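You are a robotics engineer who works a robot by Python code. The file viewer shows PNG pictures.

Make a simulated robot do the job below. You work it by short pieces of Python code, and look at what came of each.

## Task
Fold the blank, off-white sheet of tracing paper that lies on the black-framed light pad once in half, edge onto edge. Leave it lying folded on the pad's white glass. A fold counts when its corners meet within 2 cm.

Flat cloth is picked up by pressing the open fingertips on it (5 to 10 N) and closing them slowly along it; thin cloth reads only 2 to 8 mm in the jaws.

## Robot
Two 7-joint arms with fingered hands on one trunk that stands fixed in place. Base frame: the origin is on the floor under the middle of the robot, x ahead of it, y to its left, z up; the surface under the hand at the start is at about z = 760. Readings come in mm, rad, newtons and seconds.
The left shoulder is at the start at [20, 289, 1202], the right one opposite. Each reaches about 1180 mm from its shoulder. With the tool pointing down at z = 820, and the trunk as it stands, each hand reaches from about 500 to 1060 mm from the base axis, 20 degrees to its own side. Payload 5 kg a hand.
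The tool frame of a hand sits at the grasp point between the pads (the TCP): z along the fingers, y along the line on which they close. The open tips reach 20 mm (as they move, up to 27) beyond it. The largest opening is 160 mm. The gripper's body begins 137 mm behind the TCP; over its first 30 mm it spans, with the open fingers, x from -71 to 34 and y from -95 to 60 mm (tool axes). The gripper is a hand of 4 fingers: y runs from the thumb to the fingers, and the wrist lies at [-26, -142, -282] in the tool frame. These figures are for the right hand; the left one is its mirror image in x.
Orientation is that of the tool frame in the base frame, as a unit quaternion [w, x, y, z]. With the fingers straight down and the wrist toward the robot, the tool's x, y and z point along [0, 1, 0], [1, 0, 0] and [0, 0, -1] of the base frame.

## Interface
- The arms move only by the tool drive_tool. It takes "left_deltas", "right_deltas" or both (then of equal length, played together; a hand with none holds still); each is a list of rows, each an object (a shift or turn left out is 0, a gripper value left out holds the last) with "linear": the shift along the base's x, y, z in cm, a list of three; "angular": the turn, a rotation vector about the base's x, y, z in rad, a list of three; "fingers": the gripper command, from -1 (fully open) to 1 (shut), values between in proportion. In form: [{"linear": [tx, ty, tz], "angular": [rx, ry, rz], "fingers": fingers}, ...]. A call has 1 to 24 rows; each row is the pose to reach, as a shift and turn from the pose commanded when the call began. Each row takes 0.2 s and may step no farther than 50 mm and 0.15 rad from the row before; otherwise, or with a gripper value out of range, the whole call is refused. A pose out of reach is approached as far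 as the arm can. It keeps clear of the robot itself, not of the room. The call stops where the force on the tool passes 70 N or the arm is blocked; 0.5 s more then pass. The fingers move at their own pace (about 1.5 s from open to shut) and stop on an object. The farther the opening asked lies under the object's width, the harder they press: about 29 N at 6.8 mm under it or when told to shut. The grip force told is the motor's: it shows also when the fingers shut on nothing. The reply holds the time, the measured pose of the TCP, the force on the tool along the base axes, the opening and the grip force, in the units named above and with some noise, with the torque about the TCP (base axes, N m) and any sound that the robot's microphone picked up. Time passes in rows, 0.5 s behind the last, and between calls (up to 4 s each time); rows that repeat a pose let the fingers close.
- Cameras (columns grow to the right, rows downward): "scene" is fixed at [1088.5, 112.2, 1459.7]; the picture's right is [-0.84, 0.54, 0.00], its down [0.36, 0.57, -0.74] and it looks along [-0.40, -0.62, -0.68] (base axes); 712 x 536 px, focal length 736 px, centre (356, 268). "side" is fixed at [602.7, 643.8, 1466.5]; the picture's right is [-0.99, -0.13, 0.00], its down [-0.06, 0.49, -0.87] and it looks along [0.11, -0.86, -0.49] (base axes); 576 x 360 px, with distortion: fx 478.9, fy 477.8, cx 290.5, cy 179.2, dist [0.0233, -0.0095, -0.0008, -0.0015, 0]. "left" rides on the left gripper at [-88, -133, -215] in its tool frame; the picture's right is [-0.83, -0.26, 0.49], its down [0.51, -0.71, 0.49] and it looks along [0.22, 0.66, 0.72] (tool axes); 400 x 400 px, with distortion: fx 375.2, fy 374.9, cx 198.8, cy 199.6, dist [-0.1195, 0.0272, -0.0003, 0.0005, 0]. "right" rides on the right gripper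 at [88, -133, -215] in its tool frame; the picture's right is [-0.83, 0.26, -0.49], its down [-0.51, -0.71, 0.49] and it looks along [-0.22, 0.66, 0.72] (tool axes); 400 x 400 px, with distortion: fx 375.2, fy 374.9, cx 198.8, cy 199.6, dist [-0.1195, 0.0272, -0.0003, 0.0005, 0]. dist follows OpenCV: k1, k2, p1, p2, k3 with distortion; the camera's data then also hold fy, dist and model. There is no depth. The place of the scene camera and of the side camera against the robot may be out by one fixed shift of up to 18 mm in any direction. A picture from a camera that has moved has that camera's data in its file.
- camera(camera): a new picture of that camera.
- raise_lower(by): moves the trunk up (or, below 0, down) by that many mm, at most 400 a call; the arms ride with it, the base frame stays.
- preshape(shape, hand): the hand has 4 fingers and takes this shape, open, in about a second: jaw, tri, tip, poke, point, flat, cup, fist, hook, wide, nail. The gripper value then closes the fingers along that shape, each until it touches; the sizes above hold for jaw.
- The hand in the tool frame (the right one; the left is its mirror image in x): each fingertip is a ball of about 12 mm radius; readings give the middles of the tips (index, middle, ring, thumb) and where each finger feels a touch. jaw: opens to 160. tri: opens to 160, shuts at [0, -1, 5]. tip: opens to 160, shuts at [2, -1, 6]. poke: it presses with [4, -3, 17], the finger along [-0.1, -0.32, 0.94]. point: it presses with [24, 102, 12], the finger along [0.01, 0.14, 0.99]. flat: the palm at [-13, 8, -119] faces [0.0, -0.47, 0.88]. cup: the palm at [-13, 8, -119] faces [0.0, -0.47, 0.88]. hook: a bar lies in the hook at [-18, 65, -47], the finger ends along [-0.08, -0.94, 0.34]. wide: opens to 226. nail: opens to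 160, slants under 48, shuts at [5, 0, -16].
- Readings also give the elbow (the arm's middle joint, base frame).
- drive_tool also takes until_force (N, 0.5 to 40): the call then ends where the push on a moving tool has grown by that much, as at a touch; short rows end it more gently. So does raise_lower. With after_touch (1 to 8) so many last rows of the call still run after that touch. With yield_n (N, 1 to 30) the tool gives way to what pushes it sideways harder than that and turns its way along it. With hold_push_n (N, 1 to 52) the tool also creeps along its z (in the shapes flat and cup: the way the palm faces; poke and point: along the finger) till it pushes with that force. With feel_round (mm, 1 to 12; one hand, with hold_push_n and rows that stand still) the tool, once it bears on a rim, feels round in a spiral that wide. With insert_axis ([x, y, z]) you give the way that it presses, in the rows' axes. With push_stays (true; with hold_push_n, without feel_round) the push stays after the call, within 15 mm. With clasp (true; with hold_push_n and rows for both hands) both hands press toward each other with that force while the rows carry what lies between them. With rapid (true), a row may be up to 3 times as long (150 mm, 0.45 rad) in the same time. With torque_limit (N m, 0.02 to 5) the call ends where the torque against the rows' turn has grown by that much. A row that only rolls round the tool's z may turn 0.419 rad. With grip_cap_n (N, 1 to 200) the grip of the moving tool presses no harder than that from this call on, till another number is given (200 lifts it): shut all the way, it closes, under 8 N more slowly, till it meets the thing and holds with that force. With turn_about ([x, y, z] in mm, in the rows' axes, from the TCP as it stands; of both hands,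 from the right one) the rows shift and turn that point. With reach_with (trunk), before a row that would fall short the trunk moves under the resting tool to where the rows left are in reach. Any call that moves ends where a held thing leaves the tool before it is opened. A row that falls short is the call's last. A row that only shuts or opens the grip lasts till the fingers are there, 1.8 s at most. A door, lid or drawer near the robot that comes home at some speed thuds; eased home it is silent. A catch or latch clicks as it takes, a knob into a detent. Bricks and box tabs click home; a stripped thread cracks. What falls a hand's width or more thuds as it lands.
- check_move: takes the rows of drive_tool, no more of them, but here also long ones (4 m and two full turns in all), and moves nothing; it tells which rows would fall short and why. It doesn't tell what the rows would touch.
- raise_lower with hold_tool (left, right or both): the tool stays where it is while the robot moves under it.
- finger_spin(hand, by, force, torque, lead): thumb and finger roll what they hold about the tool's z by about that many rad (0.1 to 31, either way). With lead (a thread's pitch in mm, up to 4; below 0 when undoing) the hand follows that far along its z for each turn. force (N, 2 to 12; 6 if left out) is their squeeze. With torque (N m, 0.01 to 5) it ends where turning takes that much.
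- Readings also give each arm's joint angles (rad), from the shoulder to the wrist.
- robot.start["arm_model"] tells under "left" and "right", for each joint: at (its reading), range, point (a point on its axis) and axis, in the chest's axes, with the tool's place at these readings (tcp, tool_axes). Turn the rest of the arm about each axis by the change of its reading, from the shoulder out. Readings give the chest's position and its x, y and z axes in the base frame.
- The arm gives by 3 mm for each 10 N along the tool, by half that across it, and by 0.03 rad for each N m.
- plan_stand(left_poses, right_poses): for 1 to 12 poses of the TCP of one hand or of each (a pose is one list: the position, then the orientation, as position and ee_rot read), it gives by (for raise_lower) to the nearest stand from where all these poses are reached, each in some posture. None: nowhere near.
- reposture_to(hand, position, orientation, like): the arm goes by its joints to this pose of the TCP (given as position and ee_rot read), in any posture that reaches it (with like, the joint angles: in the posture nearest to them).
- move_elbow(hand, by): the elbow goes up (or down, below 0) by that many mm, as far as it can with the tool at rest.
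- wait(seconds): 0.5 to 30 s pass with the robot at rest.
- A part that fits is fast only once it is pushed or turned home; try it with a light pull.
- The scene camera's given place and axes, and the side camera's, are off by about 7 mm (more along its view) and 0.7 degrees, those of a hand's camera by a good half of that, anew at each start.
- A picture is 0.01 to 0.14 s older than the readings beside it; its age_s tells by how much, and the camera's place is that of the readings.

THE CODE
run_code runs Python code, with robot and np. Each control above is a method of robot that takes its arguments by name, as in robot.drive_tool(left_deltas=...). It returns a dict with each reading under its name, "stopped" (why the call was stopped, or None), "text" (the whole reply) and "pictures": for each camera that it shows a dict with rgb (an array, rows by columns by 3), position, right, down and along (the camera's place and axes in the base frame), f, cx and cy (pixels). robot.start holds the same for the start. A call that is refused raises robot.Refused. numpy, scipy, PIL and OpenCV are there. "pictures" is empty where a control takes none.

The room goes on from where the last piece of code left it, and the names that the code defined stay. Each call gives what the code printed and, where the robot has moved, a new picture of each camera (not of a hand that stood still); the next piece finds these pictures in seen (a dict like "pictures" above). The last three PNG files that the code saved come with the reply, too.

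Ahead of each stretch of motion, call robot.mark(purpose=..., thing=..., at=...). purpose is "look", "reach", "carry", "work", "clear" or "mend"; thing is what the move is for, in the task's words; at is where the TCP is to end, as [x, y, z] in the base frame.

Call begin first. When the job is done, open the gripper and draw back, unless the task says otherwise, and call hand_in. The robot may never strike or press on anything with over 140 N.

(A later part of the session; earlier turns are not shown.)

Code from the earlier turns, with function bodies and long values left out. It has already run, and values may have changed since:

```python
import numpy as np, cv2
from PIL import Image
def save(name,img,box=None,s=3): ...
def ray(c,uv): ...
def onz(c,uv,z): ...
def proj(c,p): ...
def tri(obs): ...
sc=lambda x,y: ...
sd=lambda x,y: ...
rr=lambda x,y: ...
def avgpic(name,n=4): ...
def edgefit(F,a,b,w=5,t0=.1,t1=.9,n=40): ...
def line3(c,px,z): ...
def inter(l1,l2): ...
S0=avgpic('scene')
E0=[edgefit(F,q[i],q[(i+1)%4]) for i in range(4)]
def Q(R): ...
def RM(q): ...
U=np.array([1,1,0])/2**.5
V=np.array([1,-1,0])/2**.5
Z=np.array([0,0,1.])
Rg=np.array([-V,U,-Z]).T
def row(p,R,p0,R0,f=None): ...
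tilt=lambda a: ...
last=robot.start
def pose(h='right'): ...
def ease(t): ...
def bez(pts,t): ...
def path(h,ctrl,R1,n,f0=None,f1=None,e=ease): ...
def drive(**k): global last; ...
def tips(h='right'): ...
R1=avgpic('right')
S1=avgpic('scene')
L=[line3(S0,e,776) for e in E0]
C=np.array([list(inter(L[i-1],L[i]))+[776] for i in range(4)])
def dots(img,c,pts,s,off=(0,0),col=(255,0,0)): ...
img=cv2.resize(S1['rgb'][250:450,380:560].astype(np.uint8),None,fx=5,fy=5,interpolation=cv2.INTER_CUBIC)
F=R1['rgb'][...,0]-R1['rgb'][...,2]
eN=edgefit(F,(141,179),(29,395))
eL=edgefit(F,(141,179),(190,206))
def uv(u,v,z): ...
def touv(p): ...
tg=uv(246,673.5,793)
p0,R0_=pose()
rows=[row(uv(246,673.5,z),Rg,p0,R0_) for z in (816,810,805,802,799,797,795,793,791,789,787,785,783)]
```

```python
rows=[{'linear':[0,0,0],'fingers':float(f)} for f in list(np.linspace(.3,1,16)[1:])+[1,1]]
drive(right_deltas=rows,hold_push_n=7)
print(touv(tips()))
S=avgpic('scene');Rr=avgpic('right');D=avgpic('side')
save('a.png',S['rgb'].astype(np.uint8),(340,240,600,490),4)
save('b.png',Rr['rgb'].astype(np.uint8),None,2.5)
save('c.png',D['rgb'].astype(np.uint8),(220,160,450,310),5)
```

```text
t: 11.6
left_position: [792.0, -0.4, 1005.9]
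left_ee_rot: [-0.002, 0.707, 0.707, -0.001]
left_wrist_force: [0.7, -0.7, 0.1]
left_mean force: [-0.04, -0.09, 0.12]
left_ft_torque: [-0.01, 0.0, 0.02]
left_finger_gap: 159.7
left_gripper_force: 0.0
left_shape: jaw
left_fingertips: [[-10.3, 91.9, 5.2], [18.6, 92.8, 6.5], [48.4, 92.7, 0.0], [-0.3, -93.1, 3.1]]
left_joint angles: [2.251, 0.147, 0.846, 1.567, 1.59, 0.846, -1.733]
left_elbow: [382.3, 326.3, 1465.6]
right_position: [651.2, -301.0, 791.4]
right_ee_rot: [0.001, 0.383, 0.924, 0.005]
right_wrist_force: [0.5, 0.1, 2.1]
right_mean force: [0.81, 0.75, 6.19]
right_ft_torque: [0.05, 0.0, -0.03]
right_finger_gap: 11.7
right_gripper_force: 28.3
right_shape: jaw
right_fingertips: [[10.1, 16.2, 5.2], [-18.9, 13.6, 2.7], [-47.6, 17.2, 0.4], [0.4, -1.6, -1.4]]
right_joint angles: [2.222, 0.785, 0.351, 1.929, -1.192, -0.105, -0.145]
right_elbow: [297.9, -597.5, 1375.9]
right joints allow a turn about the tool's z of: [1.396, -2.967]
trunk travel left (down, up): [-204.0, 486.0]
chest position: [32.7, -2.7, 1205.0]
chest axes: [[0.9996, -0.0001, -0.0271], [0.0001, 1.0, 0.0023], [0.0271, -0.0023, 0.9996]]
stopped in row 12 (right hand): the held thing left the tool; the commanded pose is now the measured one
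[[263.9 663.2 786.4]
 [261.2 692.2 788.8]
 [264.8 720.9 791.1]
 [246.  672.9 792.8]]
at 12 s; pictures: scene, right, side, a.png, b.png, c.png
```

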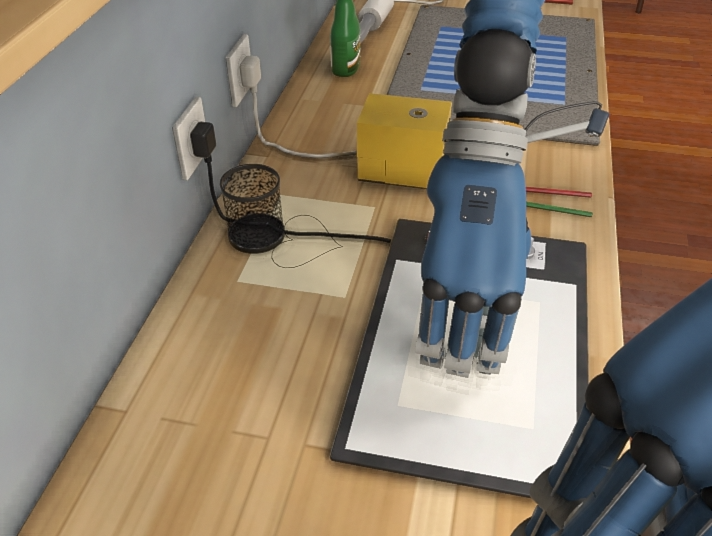

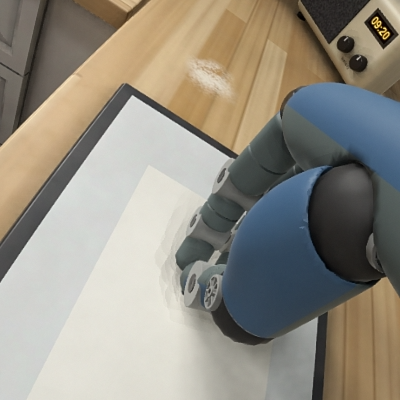

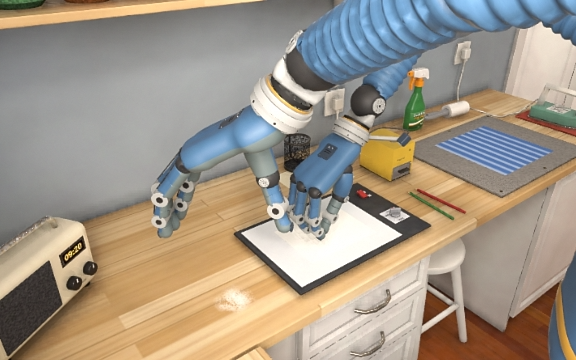

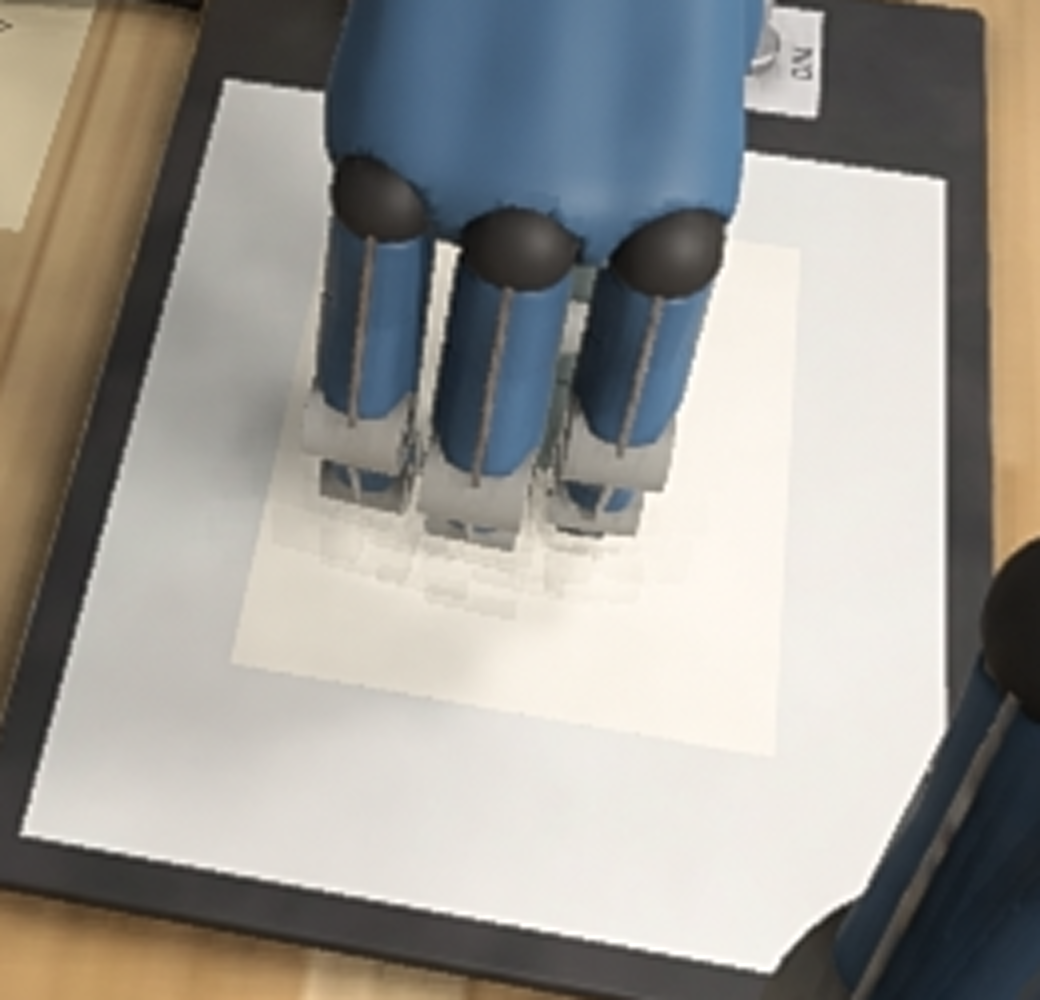

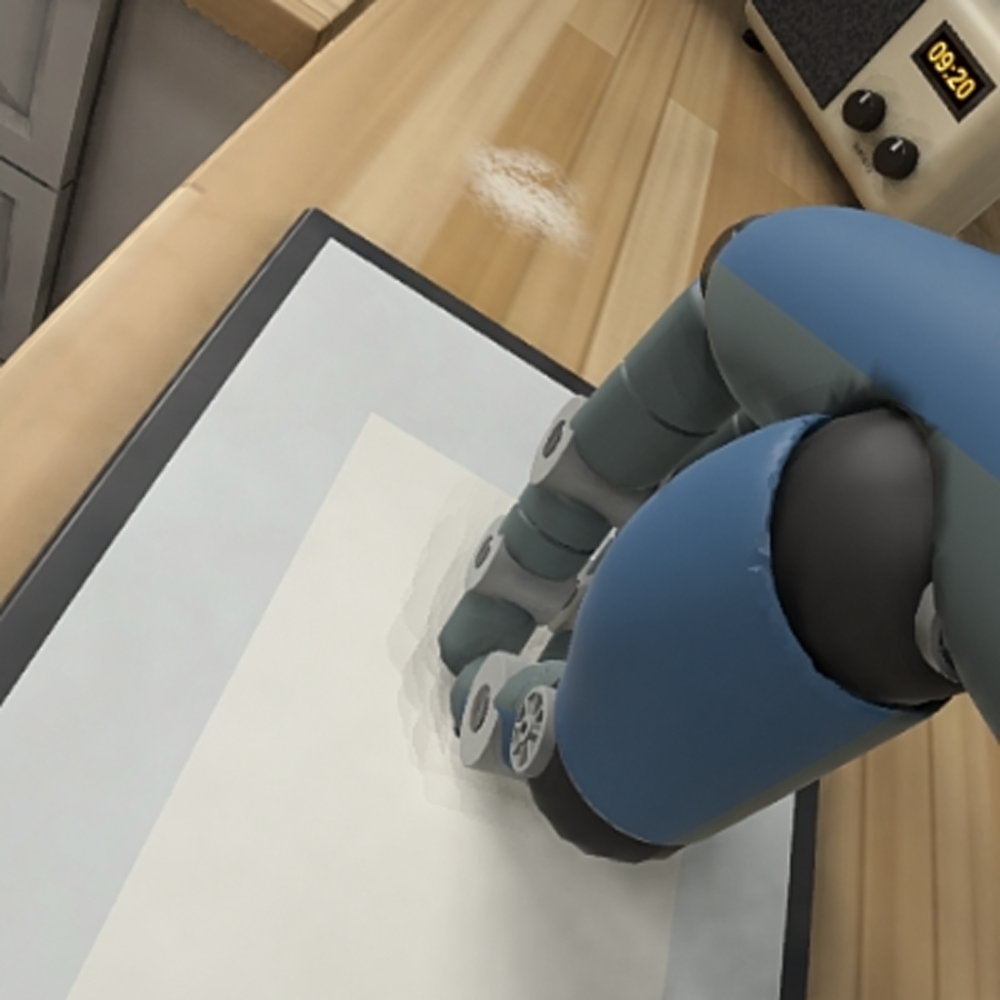

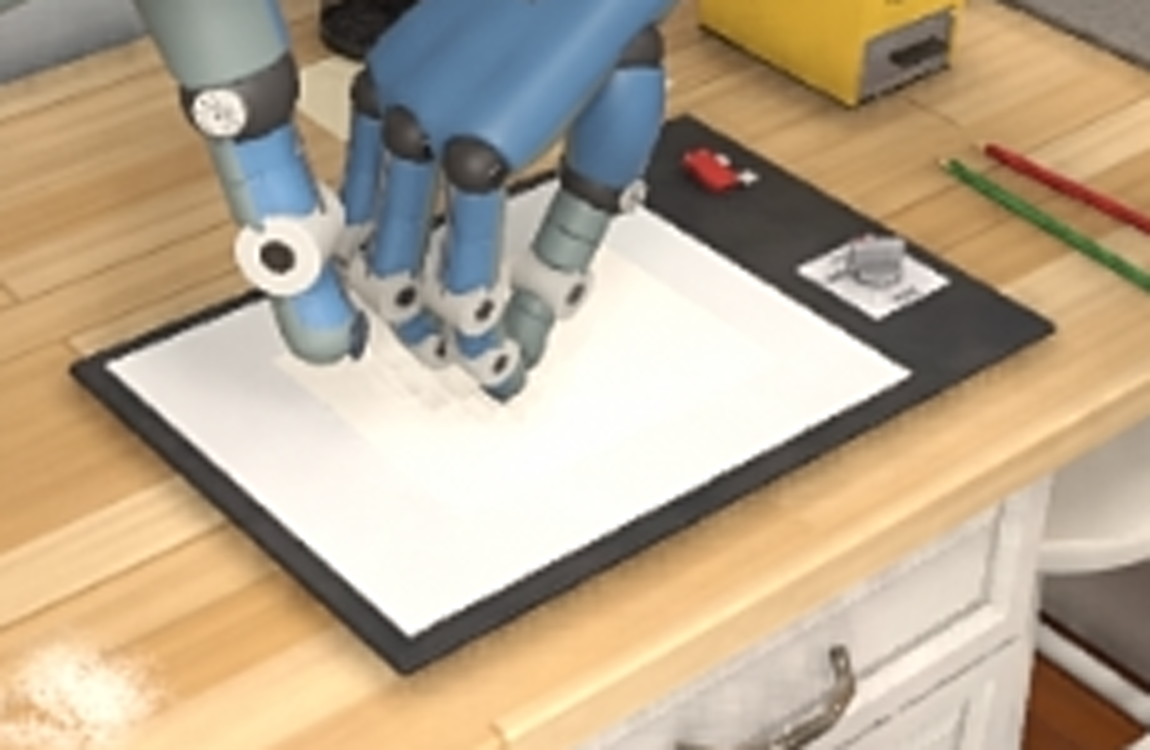

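```python
ZP=772
a4=lambda x,y:(340+(x+.5)/4-.5,240+(y+.5)/4-.5)
for p in [(232,662),(775,755),(800,250)]: print(touv(onz(S,a4(*p),ZP)))
L=[line3(S0,e,ZP) for e in E0];C=np.array([list(inter(L[i-1],L[i]))+[ZP] for i in range(4)]);print(touv(C))
print(touv(onz(Rr,(372/2.5,412/2.5),ZP)))
G=[sc(258,210),sc(106,776),sc(799,286)]
print([touv(onz(S0,g,ZP)) for g in G])
def enh(name,c,box,s,lo=170,hi=255):
    im=np.clip((c['rgb'].astype(float)-lo)/(hi-lo)*255,0,255).astype(np.uint8);save(name,im,box,s)
enh('a.png',S,(340,240,600,490),4);enh('b.png',Rr,(0,80,330,400),3,150,245)
print([k for k in last.keys()])
```

```text
[333.1 754.4 772. ]
[332.1 600.7 772. ]
[128.6 600.8 772. ]
[[140.8 754.2 772. ]
 [345.6 754.8 772. ]
 [345.5 600.7 772. ]
 [140.6 600.3 772. ]]
[332.8 606.  772. ]
[array([ 86.6, 800.6, 772. ]), array([402.5, 800.5, 772. ]), array([ 85. , 553.9, 772. ])]
['stopped', 'text', 't', 'left_position', 'left_ee_rot', 'left_wrist_force', 'left_mean force', 'left_ft_torque', 'left_finger_gap', 'left_gripper_force', 'left_shape', 'left_fingertips', 'left_joint angles', 'left_elbow', 'right_position', 'right_ee_rot', 'right_wrist_force', 'right_mean force', 'right_ft_torque', 'right_finger_gap', 'right_gripper_force', 'right_shape', 'right_fingertips', 'right_joint angles', 'right_elbow', "right joints allow a turn about the tool's z of", 'trunk travel left (down, up)', 'chest position', 'chest axes', 'stopped in row 12 (right hand)', 'pictures']
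at 12 s; pictures: a.png, b.png
```

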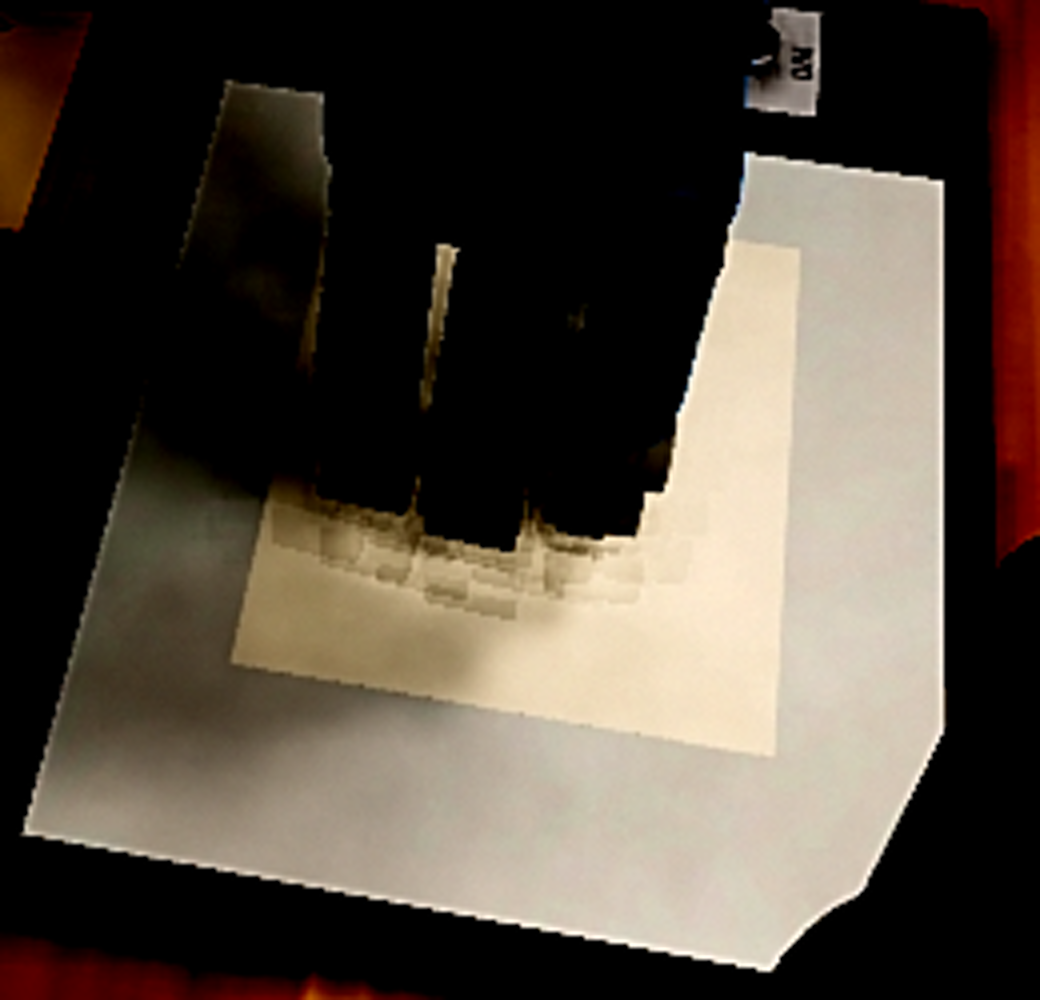

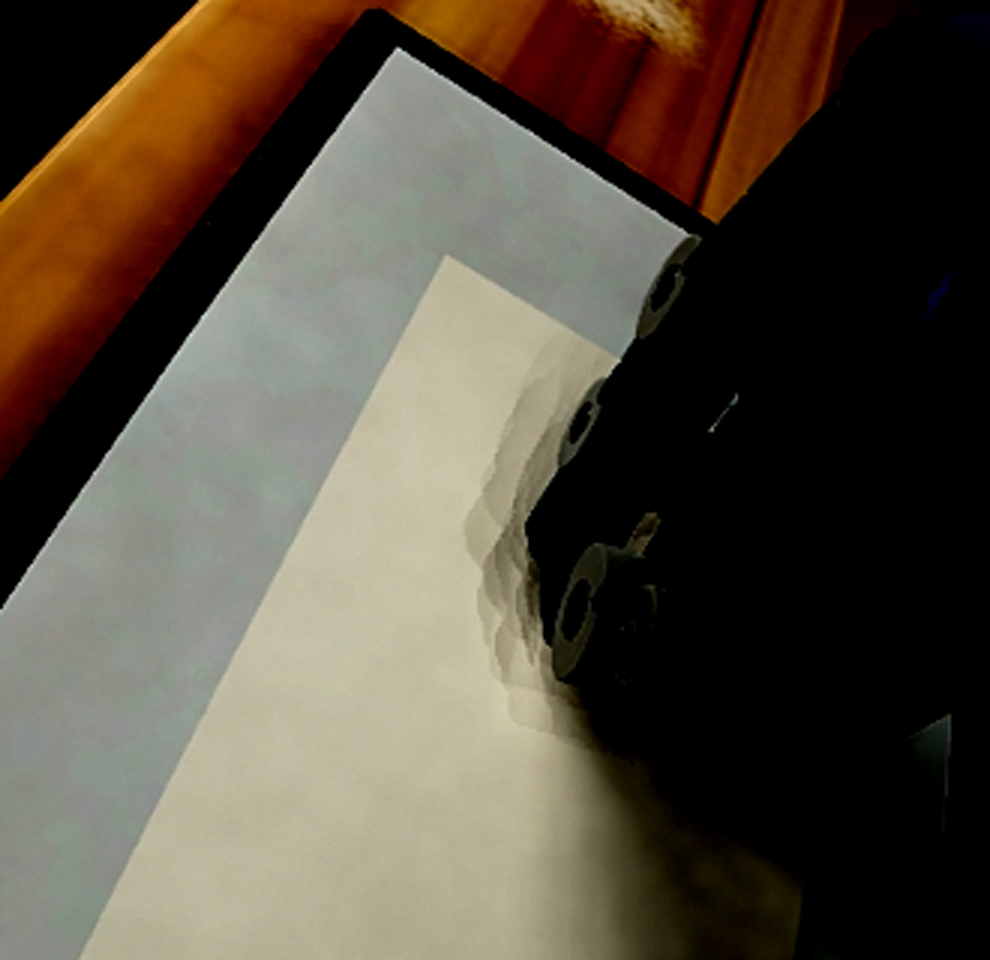

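```python
tg=uv(233,683,797)
robot.mark(purpose='mend',thing='sheet of tracing paper',at=uv(233,683,792).tolist())
p0,R0_=pose();a=touv(p0)
F0=-0.15
rows=[row(uv(a[0],a[1],799),Rg,p0,R0_),
      row(uv(a[0]-3,a[1]+2,803),Rg,p0,R0_,.6),
      row(uv(a[0]-7,a[1]+5,804),Rg,p0,R0_,.35),
      row(uv(235,681.5,803),Rg,p0,R0_,.1),
      row(uv(233,683,800),Rg,p0,R0_,F0),
      row(tg,Rg,p0,R0_,F0)]
drive(right_deltas=rows,grip_cap_n=10)
print(touv(pose()[0]),touv(tips()))
```

```text
t: 13.4
left_position: [792.0, 0.1, 1006.1]
left_ee_rot: [-0.002, 0.707, 0.707, -0.001]
left_wrist_force: [-0.1, -0.5, 0.7]
left_ft_torque: [0.02, -0.01, -0.02]
left_finger_gap: 159.7
left_gripper_force: 0.2
left_shape: jaw
left_fingertips: [[-10.3, 91.9, 5.2], [18.6, 92.8, 6.5], [48.4, 92.7, 0.0], [-0.3, -93.1, 3.1]]
left_joint angles: [2.253, 0.148, 0.846, 1.567, 1.588, 0.846, -1.731]
left_elbow: [382.3, 326.3, 1465.6]
right_position: [648.0, -319.5, 797.1]
right_ee_rot: [0.001, 0.384, 0.924, -0.002]
right_wrist_force: [-0.3, 0.7, 0.0]
right_ft_torque: [-0.01, -0.03, 0.0]
right_finger_gap: 88.0
right_gripper_force: 0.2
right_shape: jaw
right_fingertips: [[11.8, 58.2, 6.3], [-19.4, 58.1, 7.3], [-49.7, 59.3, 1.2], [0.0, -60.2, 4.9]]
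right_joint angles: [2.239, 0.834, 0.36, 1.93, -1.189, -0.161, -0.183]
right_elbow: [282.9, -611.8, 1365.5]
right joints allow a turn about the tool's z of: [0.0, -2.967]
trunk travel left (down, up): [-204.0, 486.0]
chest position: [32.9, -2.9, 1205.0]
chest axes: [[0.9996, 0.0001, -0.0273], [0.0, 1.0, 0.0025], [0.0273, -0.0025, 0.9996]]
[232.3 684.1 797.1] [[290.5 672.5 790.6]
 [290.3 703.7 789.7]
 [291.5 734.  795.9]
 [172.1 684.  792.4]]
at 13 s; pictures: scene, right, side
```

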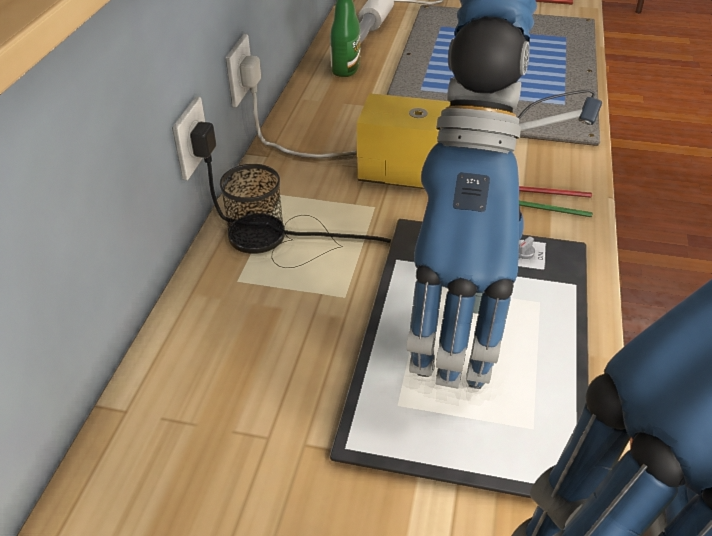

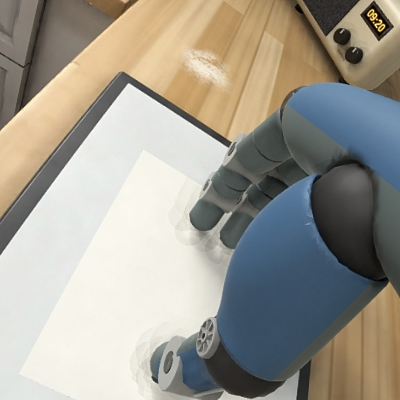

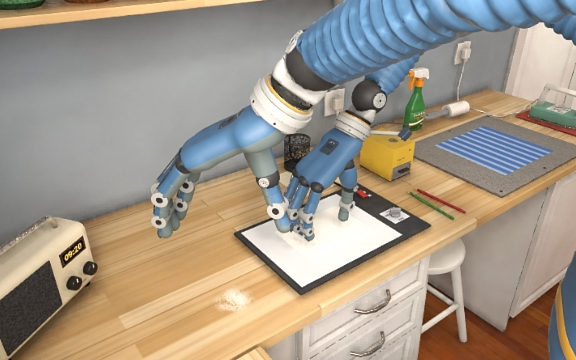

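```python
robot.mark(purpose='work',thing='sheet of tracing paper',at=uv(232,684,792).tolist())
rows=[{'linear':[0,0,0]}]*6+[{'linear':[0,0,0],'fingers':float(f)} for f in np.linspace(F0,.4,12)[1:]]
drive(right_deltas=rows,hold_push_n=7,push_stays=True)
print(touv(pose()[0]),touv(tips()))
def look(box=(340,240,600,490)):
    global S,Rr,D
    S=avgpic('scene');Rr=avgpic('right');D=avgpic('side')
    save('a.png',S['rgb'].astype(np.uint8),box,4)
    save('b.png',Rr['rgb'].astype(np.uint8),None,2.5)
    save('c.png',D['rgb'].astype(np.uint8),(220,160,450,310),5)
look()
```

```text
t: 17.9
left_position: [793.1, -0.1, 1006.6]
left_ee_rot: [-0.002, 0.707, 0.708, -0.001]
left_wrist_force: [0.5, -0.3, 0.8]
left_mean force: [-0.01, 0.1, 0.11]
left_ft_torque: [-0.01, 0.02, 0.04]
left_finger_gap: 159.7
left_gripper_force: 0.1
left_shape: jaw
left_fingertips: [[-10.3, 91.9, 5.2], [18.6, 92.8, 6.5], [48.4, 92.7, 0.0], [-0.3, -93.1, 3.1]]
left_joint angles: [2.251, 0.147, 0.846, 1.566, 1.59, 0.846, -1.733]
left_elbow: [382.3, 326.3, 1465.6]
right_position: [651.2, -316.3, 792.4]
right_ee_rot: [0.001, 0.384, 0.924, 0.002]
right_wrist_force: [0.6, 1.8, 8.8]
right_mean force: [0.55, 0.35, 6.54]
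right_still pressing with: 7
right_ft_torque: [0.21, -0.06, -0.02]
right_finger_gap: 44.6
right_gripper_force: 2.6
right_shape: jaw
right_fingertips: [[11.0, 32.9, 5.4], [-19.3, 33.8, 6.2], [-48.0, 29.6, -0.1], [-0.1, -30.6, 4.3]]
right_touch: [[16.8, 34.2, 20.6], -, -, [7.0, -35.8, 19.7]]
right_joint angles: [2.224, 0.831, 0.365, 1.923, -1.182, -0.145, -0.192]
right_elbow: [286.0, -610.5, 1365.2]
right joints allow a turn about the tool's z of: [0.0, -2.967]
trunk travel left (down, up): [-204.0, 486.0]
chest position: [32.4, -2.5, 1205.1]
chest axes: [[0.9996, 0.0002, -0.0268], [-0.0001, 1.0, 0.0021], [0.0268, -0.0021, 0.9996]]
[236.8 684.1 792.4] [[269.8 673.2 787.1]
 [270.6 703.5 786.4]
 [266.3 732.2 792.6]
 [206.2 684.2 788. ]]
at 18 s; pictures: scene, right, side, a.png, b.png, c.png
```

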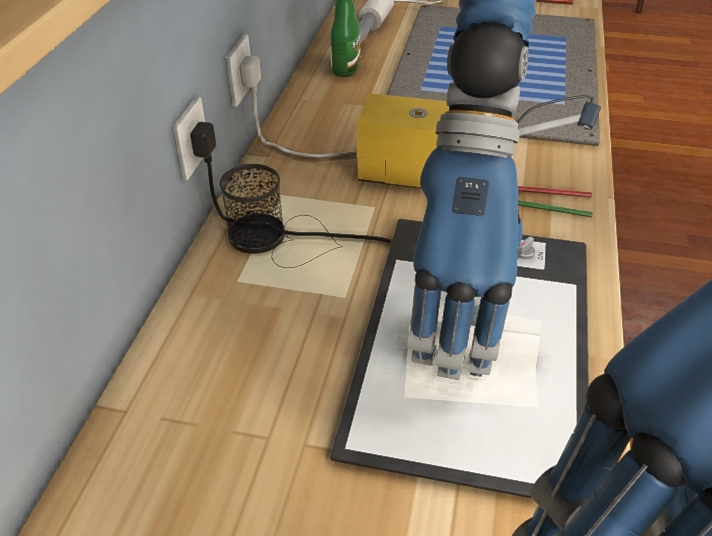

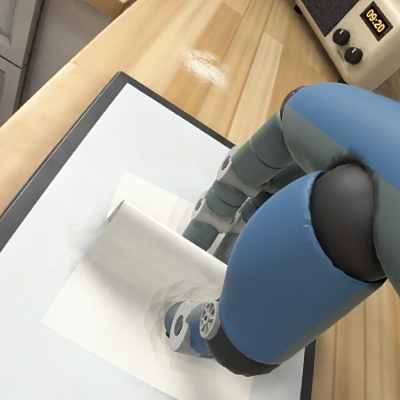

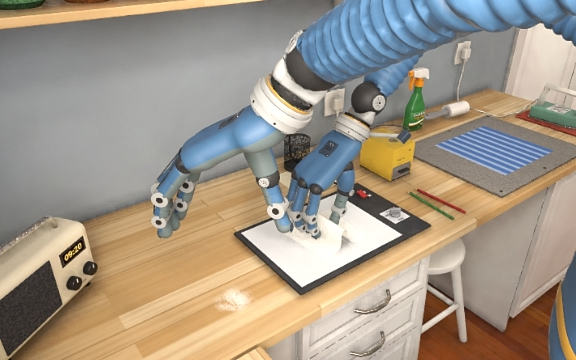

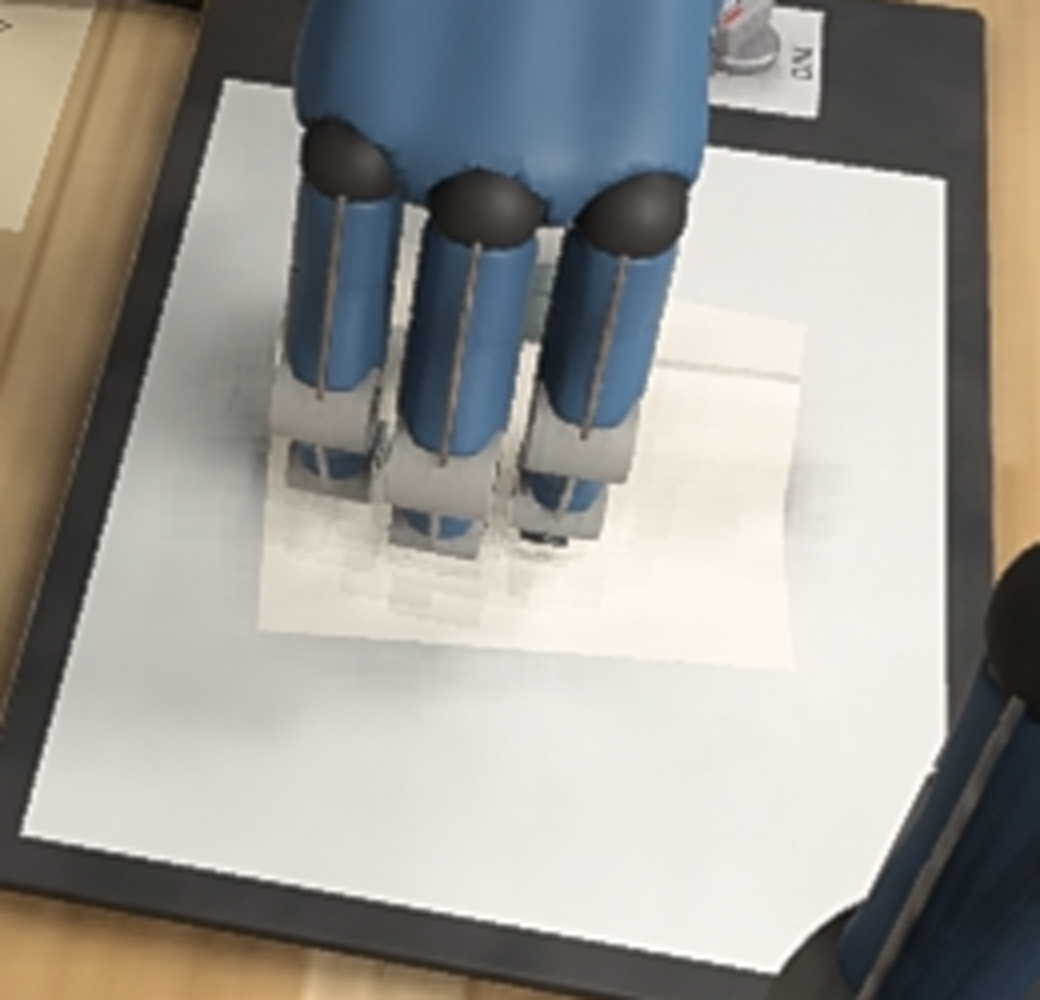

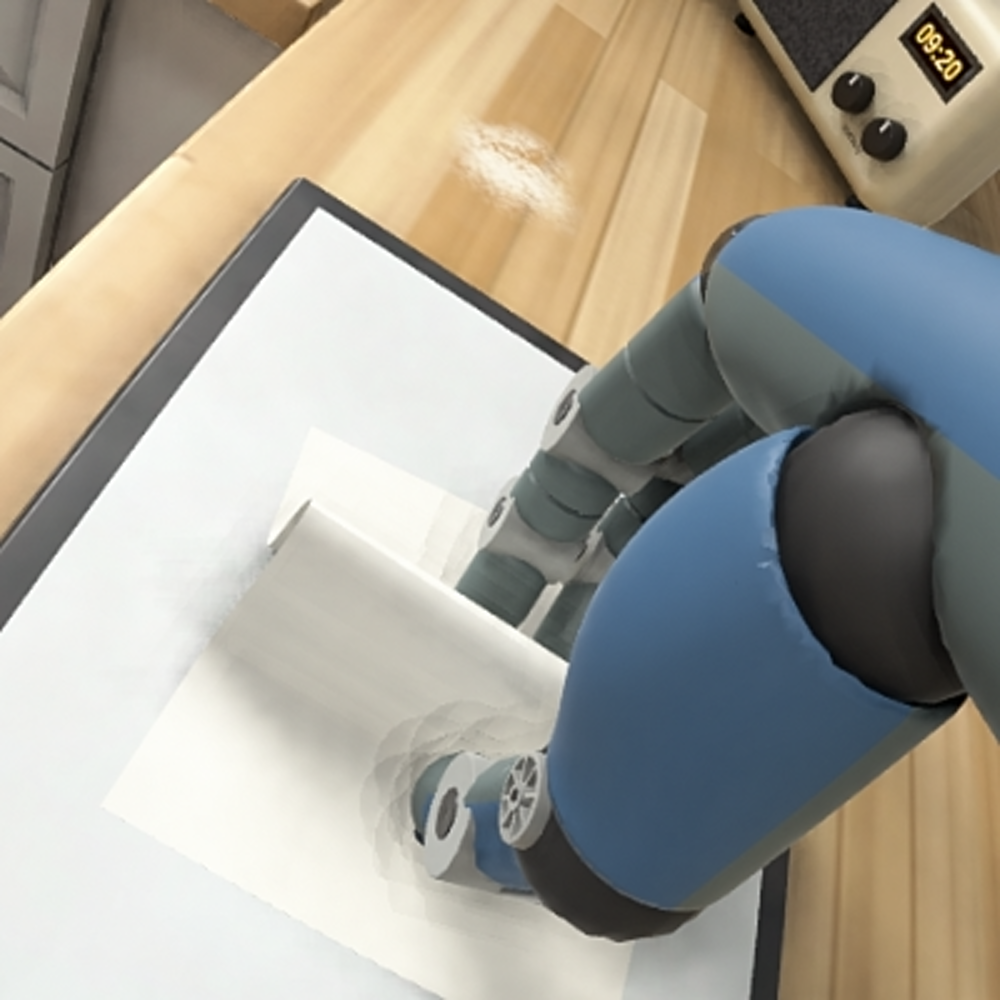

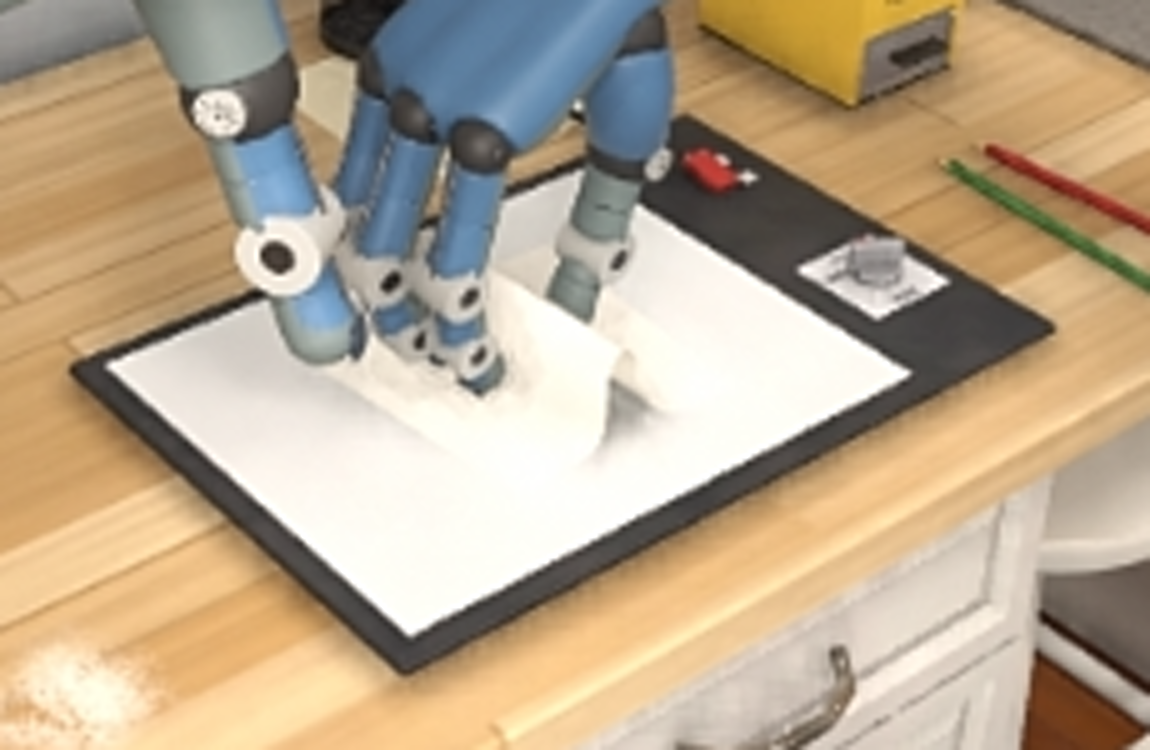

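```python
b25=lambda x,y:((x+.5)/2.5-.5,(y+.5)/2.5-.5)
for p in [(259,630),(793,668),(808,324)]: print(touv(onz(S,a4(*p),ZP)))
for p in [(311,428),(101,806)]: print('hand',touv(onz(Rr,b25(*p),ZP)))
print(touv(tri([(S,a4(799,385)),(Rr,b25(309,500))])[0]))
enh('a.png',S,(380,280,560,430),6);enh('b.png',Rr,(20,150,280,400),4,150,250)
```

```text
[320.1 748.8 772. ]
[300.7 596.9 772. ]
[162.  597.1 772. ]
hand [300.4 600.8 772. ]
hand [167.3 601.8 772. ]
[237.9 606.9 822.7]
at 18 s; pictures: a.png, b.png
```

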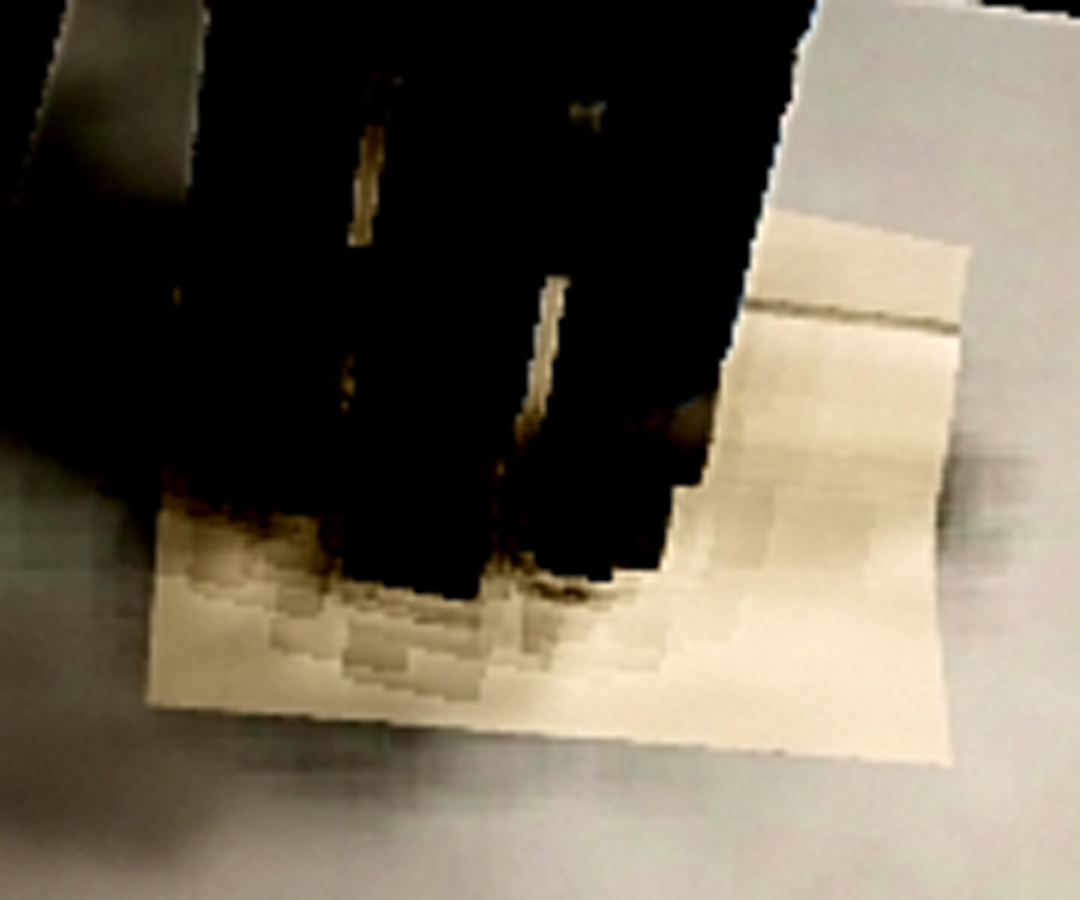

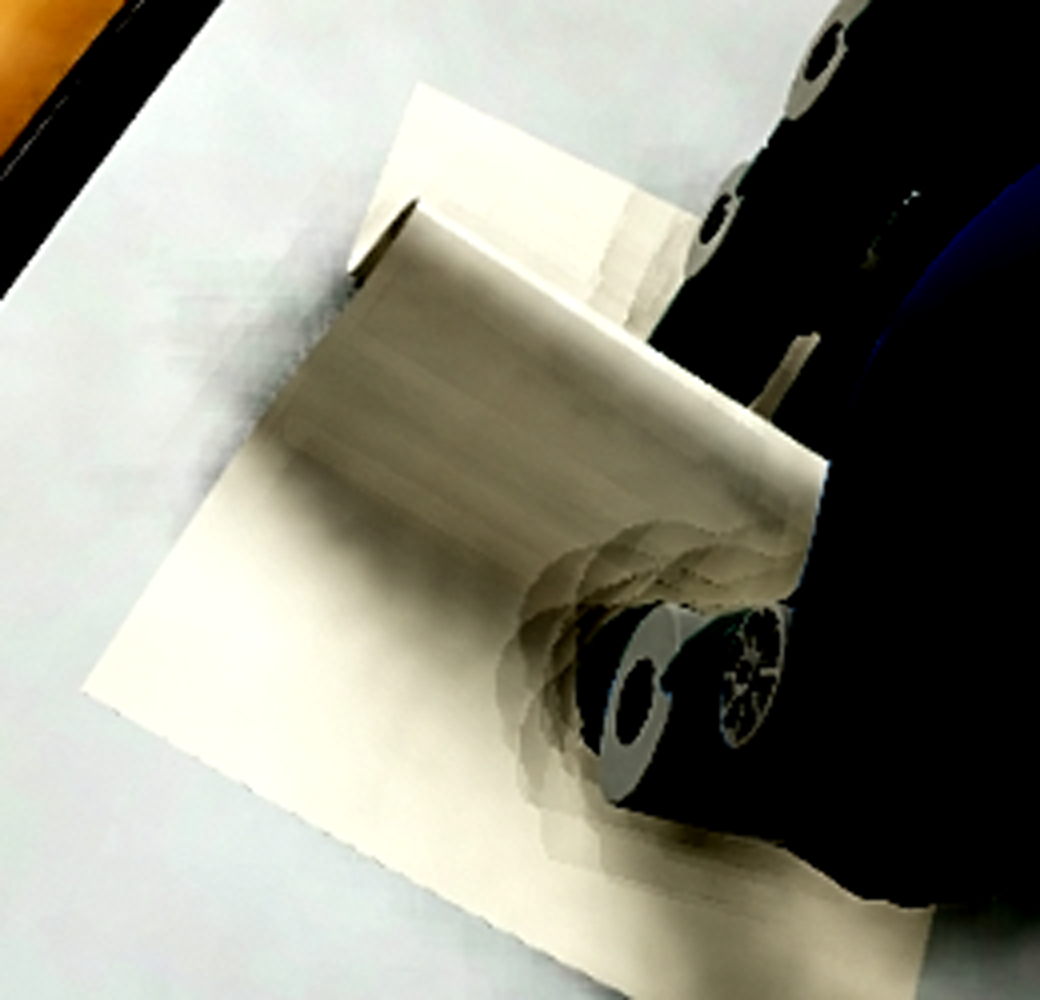

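```python
rows=[{'linear':[0,0,0],'fingers':float(f)} for f in list(np.linspace(.4,1,13)[1:])+[1,1]]
drive(right_deltas=rows,hold_push_n=6,grip_cap_n=10)
print(touv(pose()[0]),touv(tips()))
look()
```

```text
t: 21.6
left_position: [792.4, -0.8, 1007.5]
left_ee_rot: [-0.002, 0.707, 0.707, -0.001]
left_wrist_force: [-0.3, -0.1, -0.4]
left_mean force: [-0.09, 0.13, 0.0]
left_ft_torque: [0.08, 0.04, 0.01]
left_finger_gap: 159.7
left_gripper_force: 0.0
left_shape: jaw
left_fingertips: [[-10.3, 91.9, 5.2], [18.6, 92.8, 6.5], [48.4, 92.7, 0.0], [-0.3, -93.1, 3.1]]
left_joint angles: [2.251, 0.147, 0.846, 1.567, 1.59, 0.846, -1.733]
left_elbow: [382.3, 326.3, 1465.6]
right_position: [650.5, -316.9, 791.8]
right_ee_rot: [0.002, 0.384, 0.923, 0.003]
right_wrist_force: [2.8, 2.3, 4.4]
right_mean force: [2.28, 2.48, 6.2]
right_ft_torque: [0.22, -0.09, -0.08]
right_finger_gap: 24.4
right_gripper_force: 9.8
right_shape: jaw
right_fingertips: [[10.5, 22.6, 6.4], [-18.4, 24.0, 4.9], [-47.9, 21.2, -0.2], [1.1, -17.8, 1.5]]
right_touch: [[17.5, 23.2, 19.1], -, -, -]
right_joint angles: [2.225, 0.833, 0.36, 1.925, -1.183, -0.14, -0.192]
right_elbow: [282.7, -613.8, 1365.8]
right joints allow a turn about the tool's z of: [0.0, -2.967]
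trunk travel left (down, up): [-204.0, 486.0]
chest position: [32.6, -2.7, 1205.0]
chest axes: [[0.9996, 0.0, -0.027], [0.0001, 1.0, 0.0023], [0.027, -0.0023, 0.9996]]
[235.9 684.1 791.8] [[258.6 673.6 785.5]
 [259.9 702.5 787.1]
 [256.9 732.  792.2]
 [218.1 682.9 790.2]]
at 22 s; pictures: scene, right, side, a.png, b.png, c.png
```

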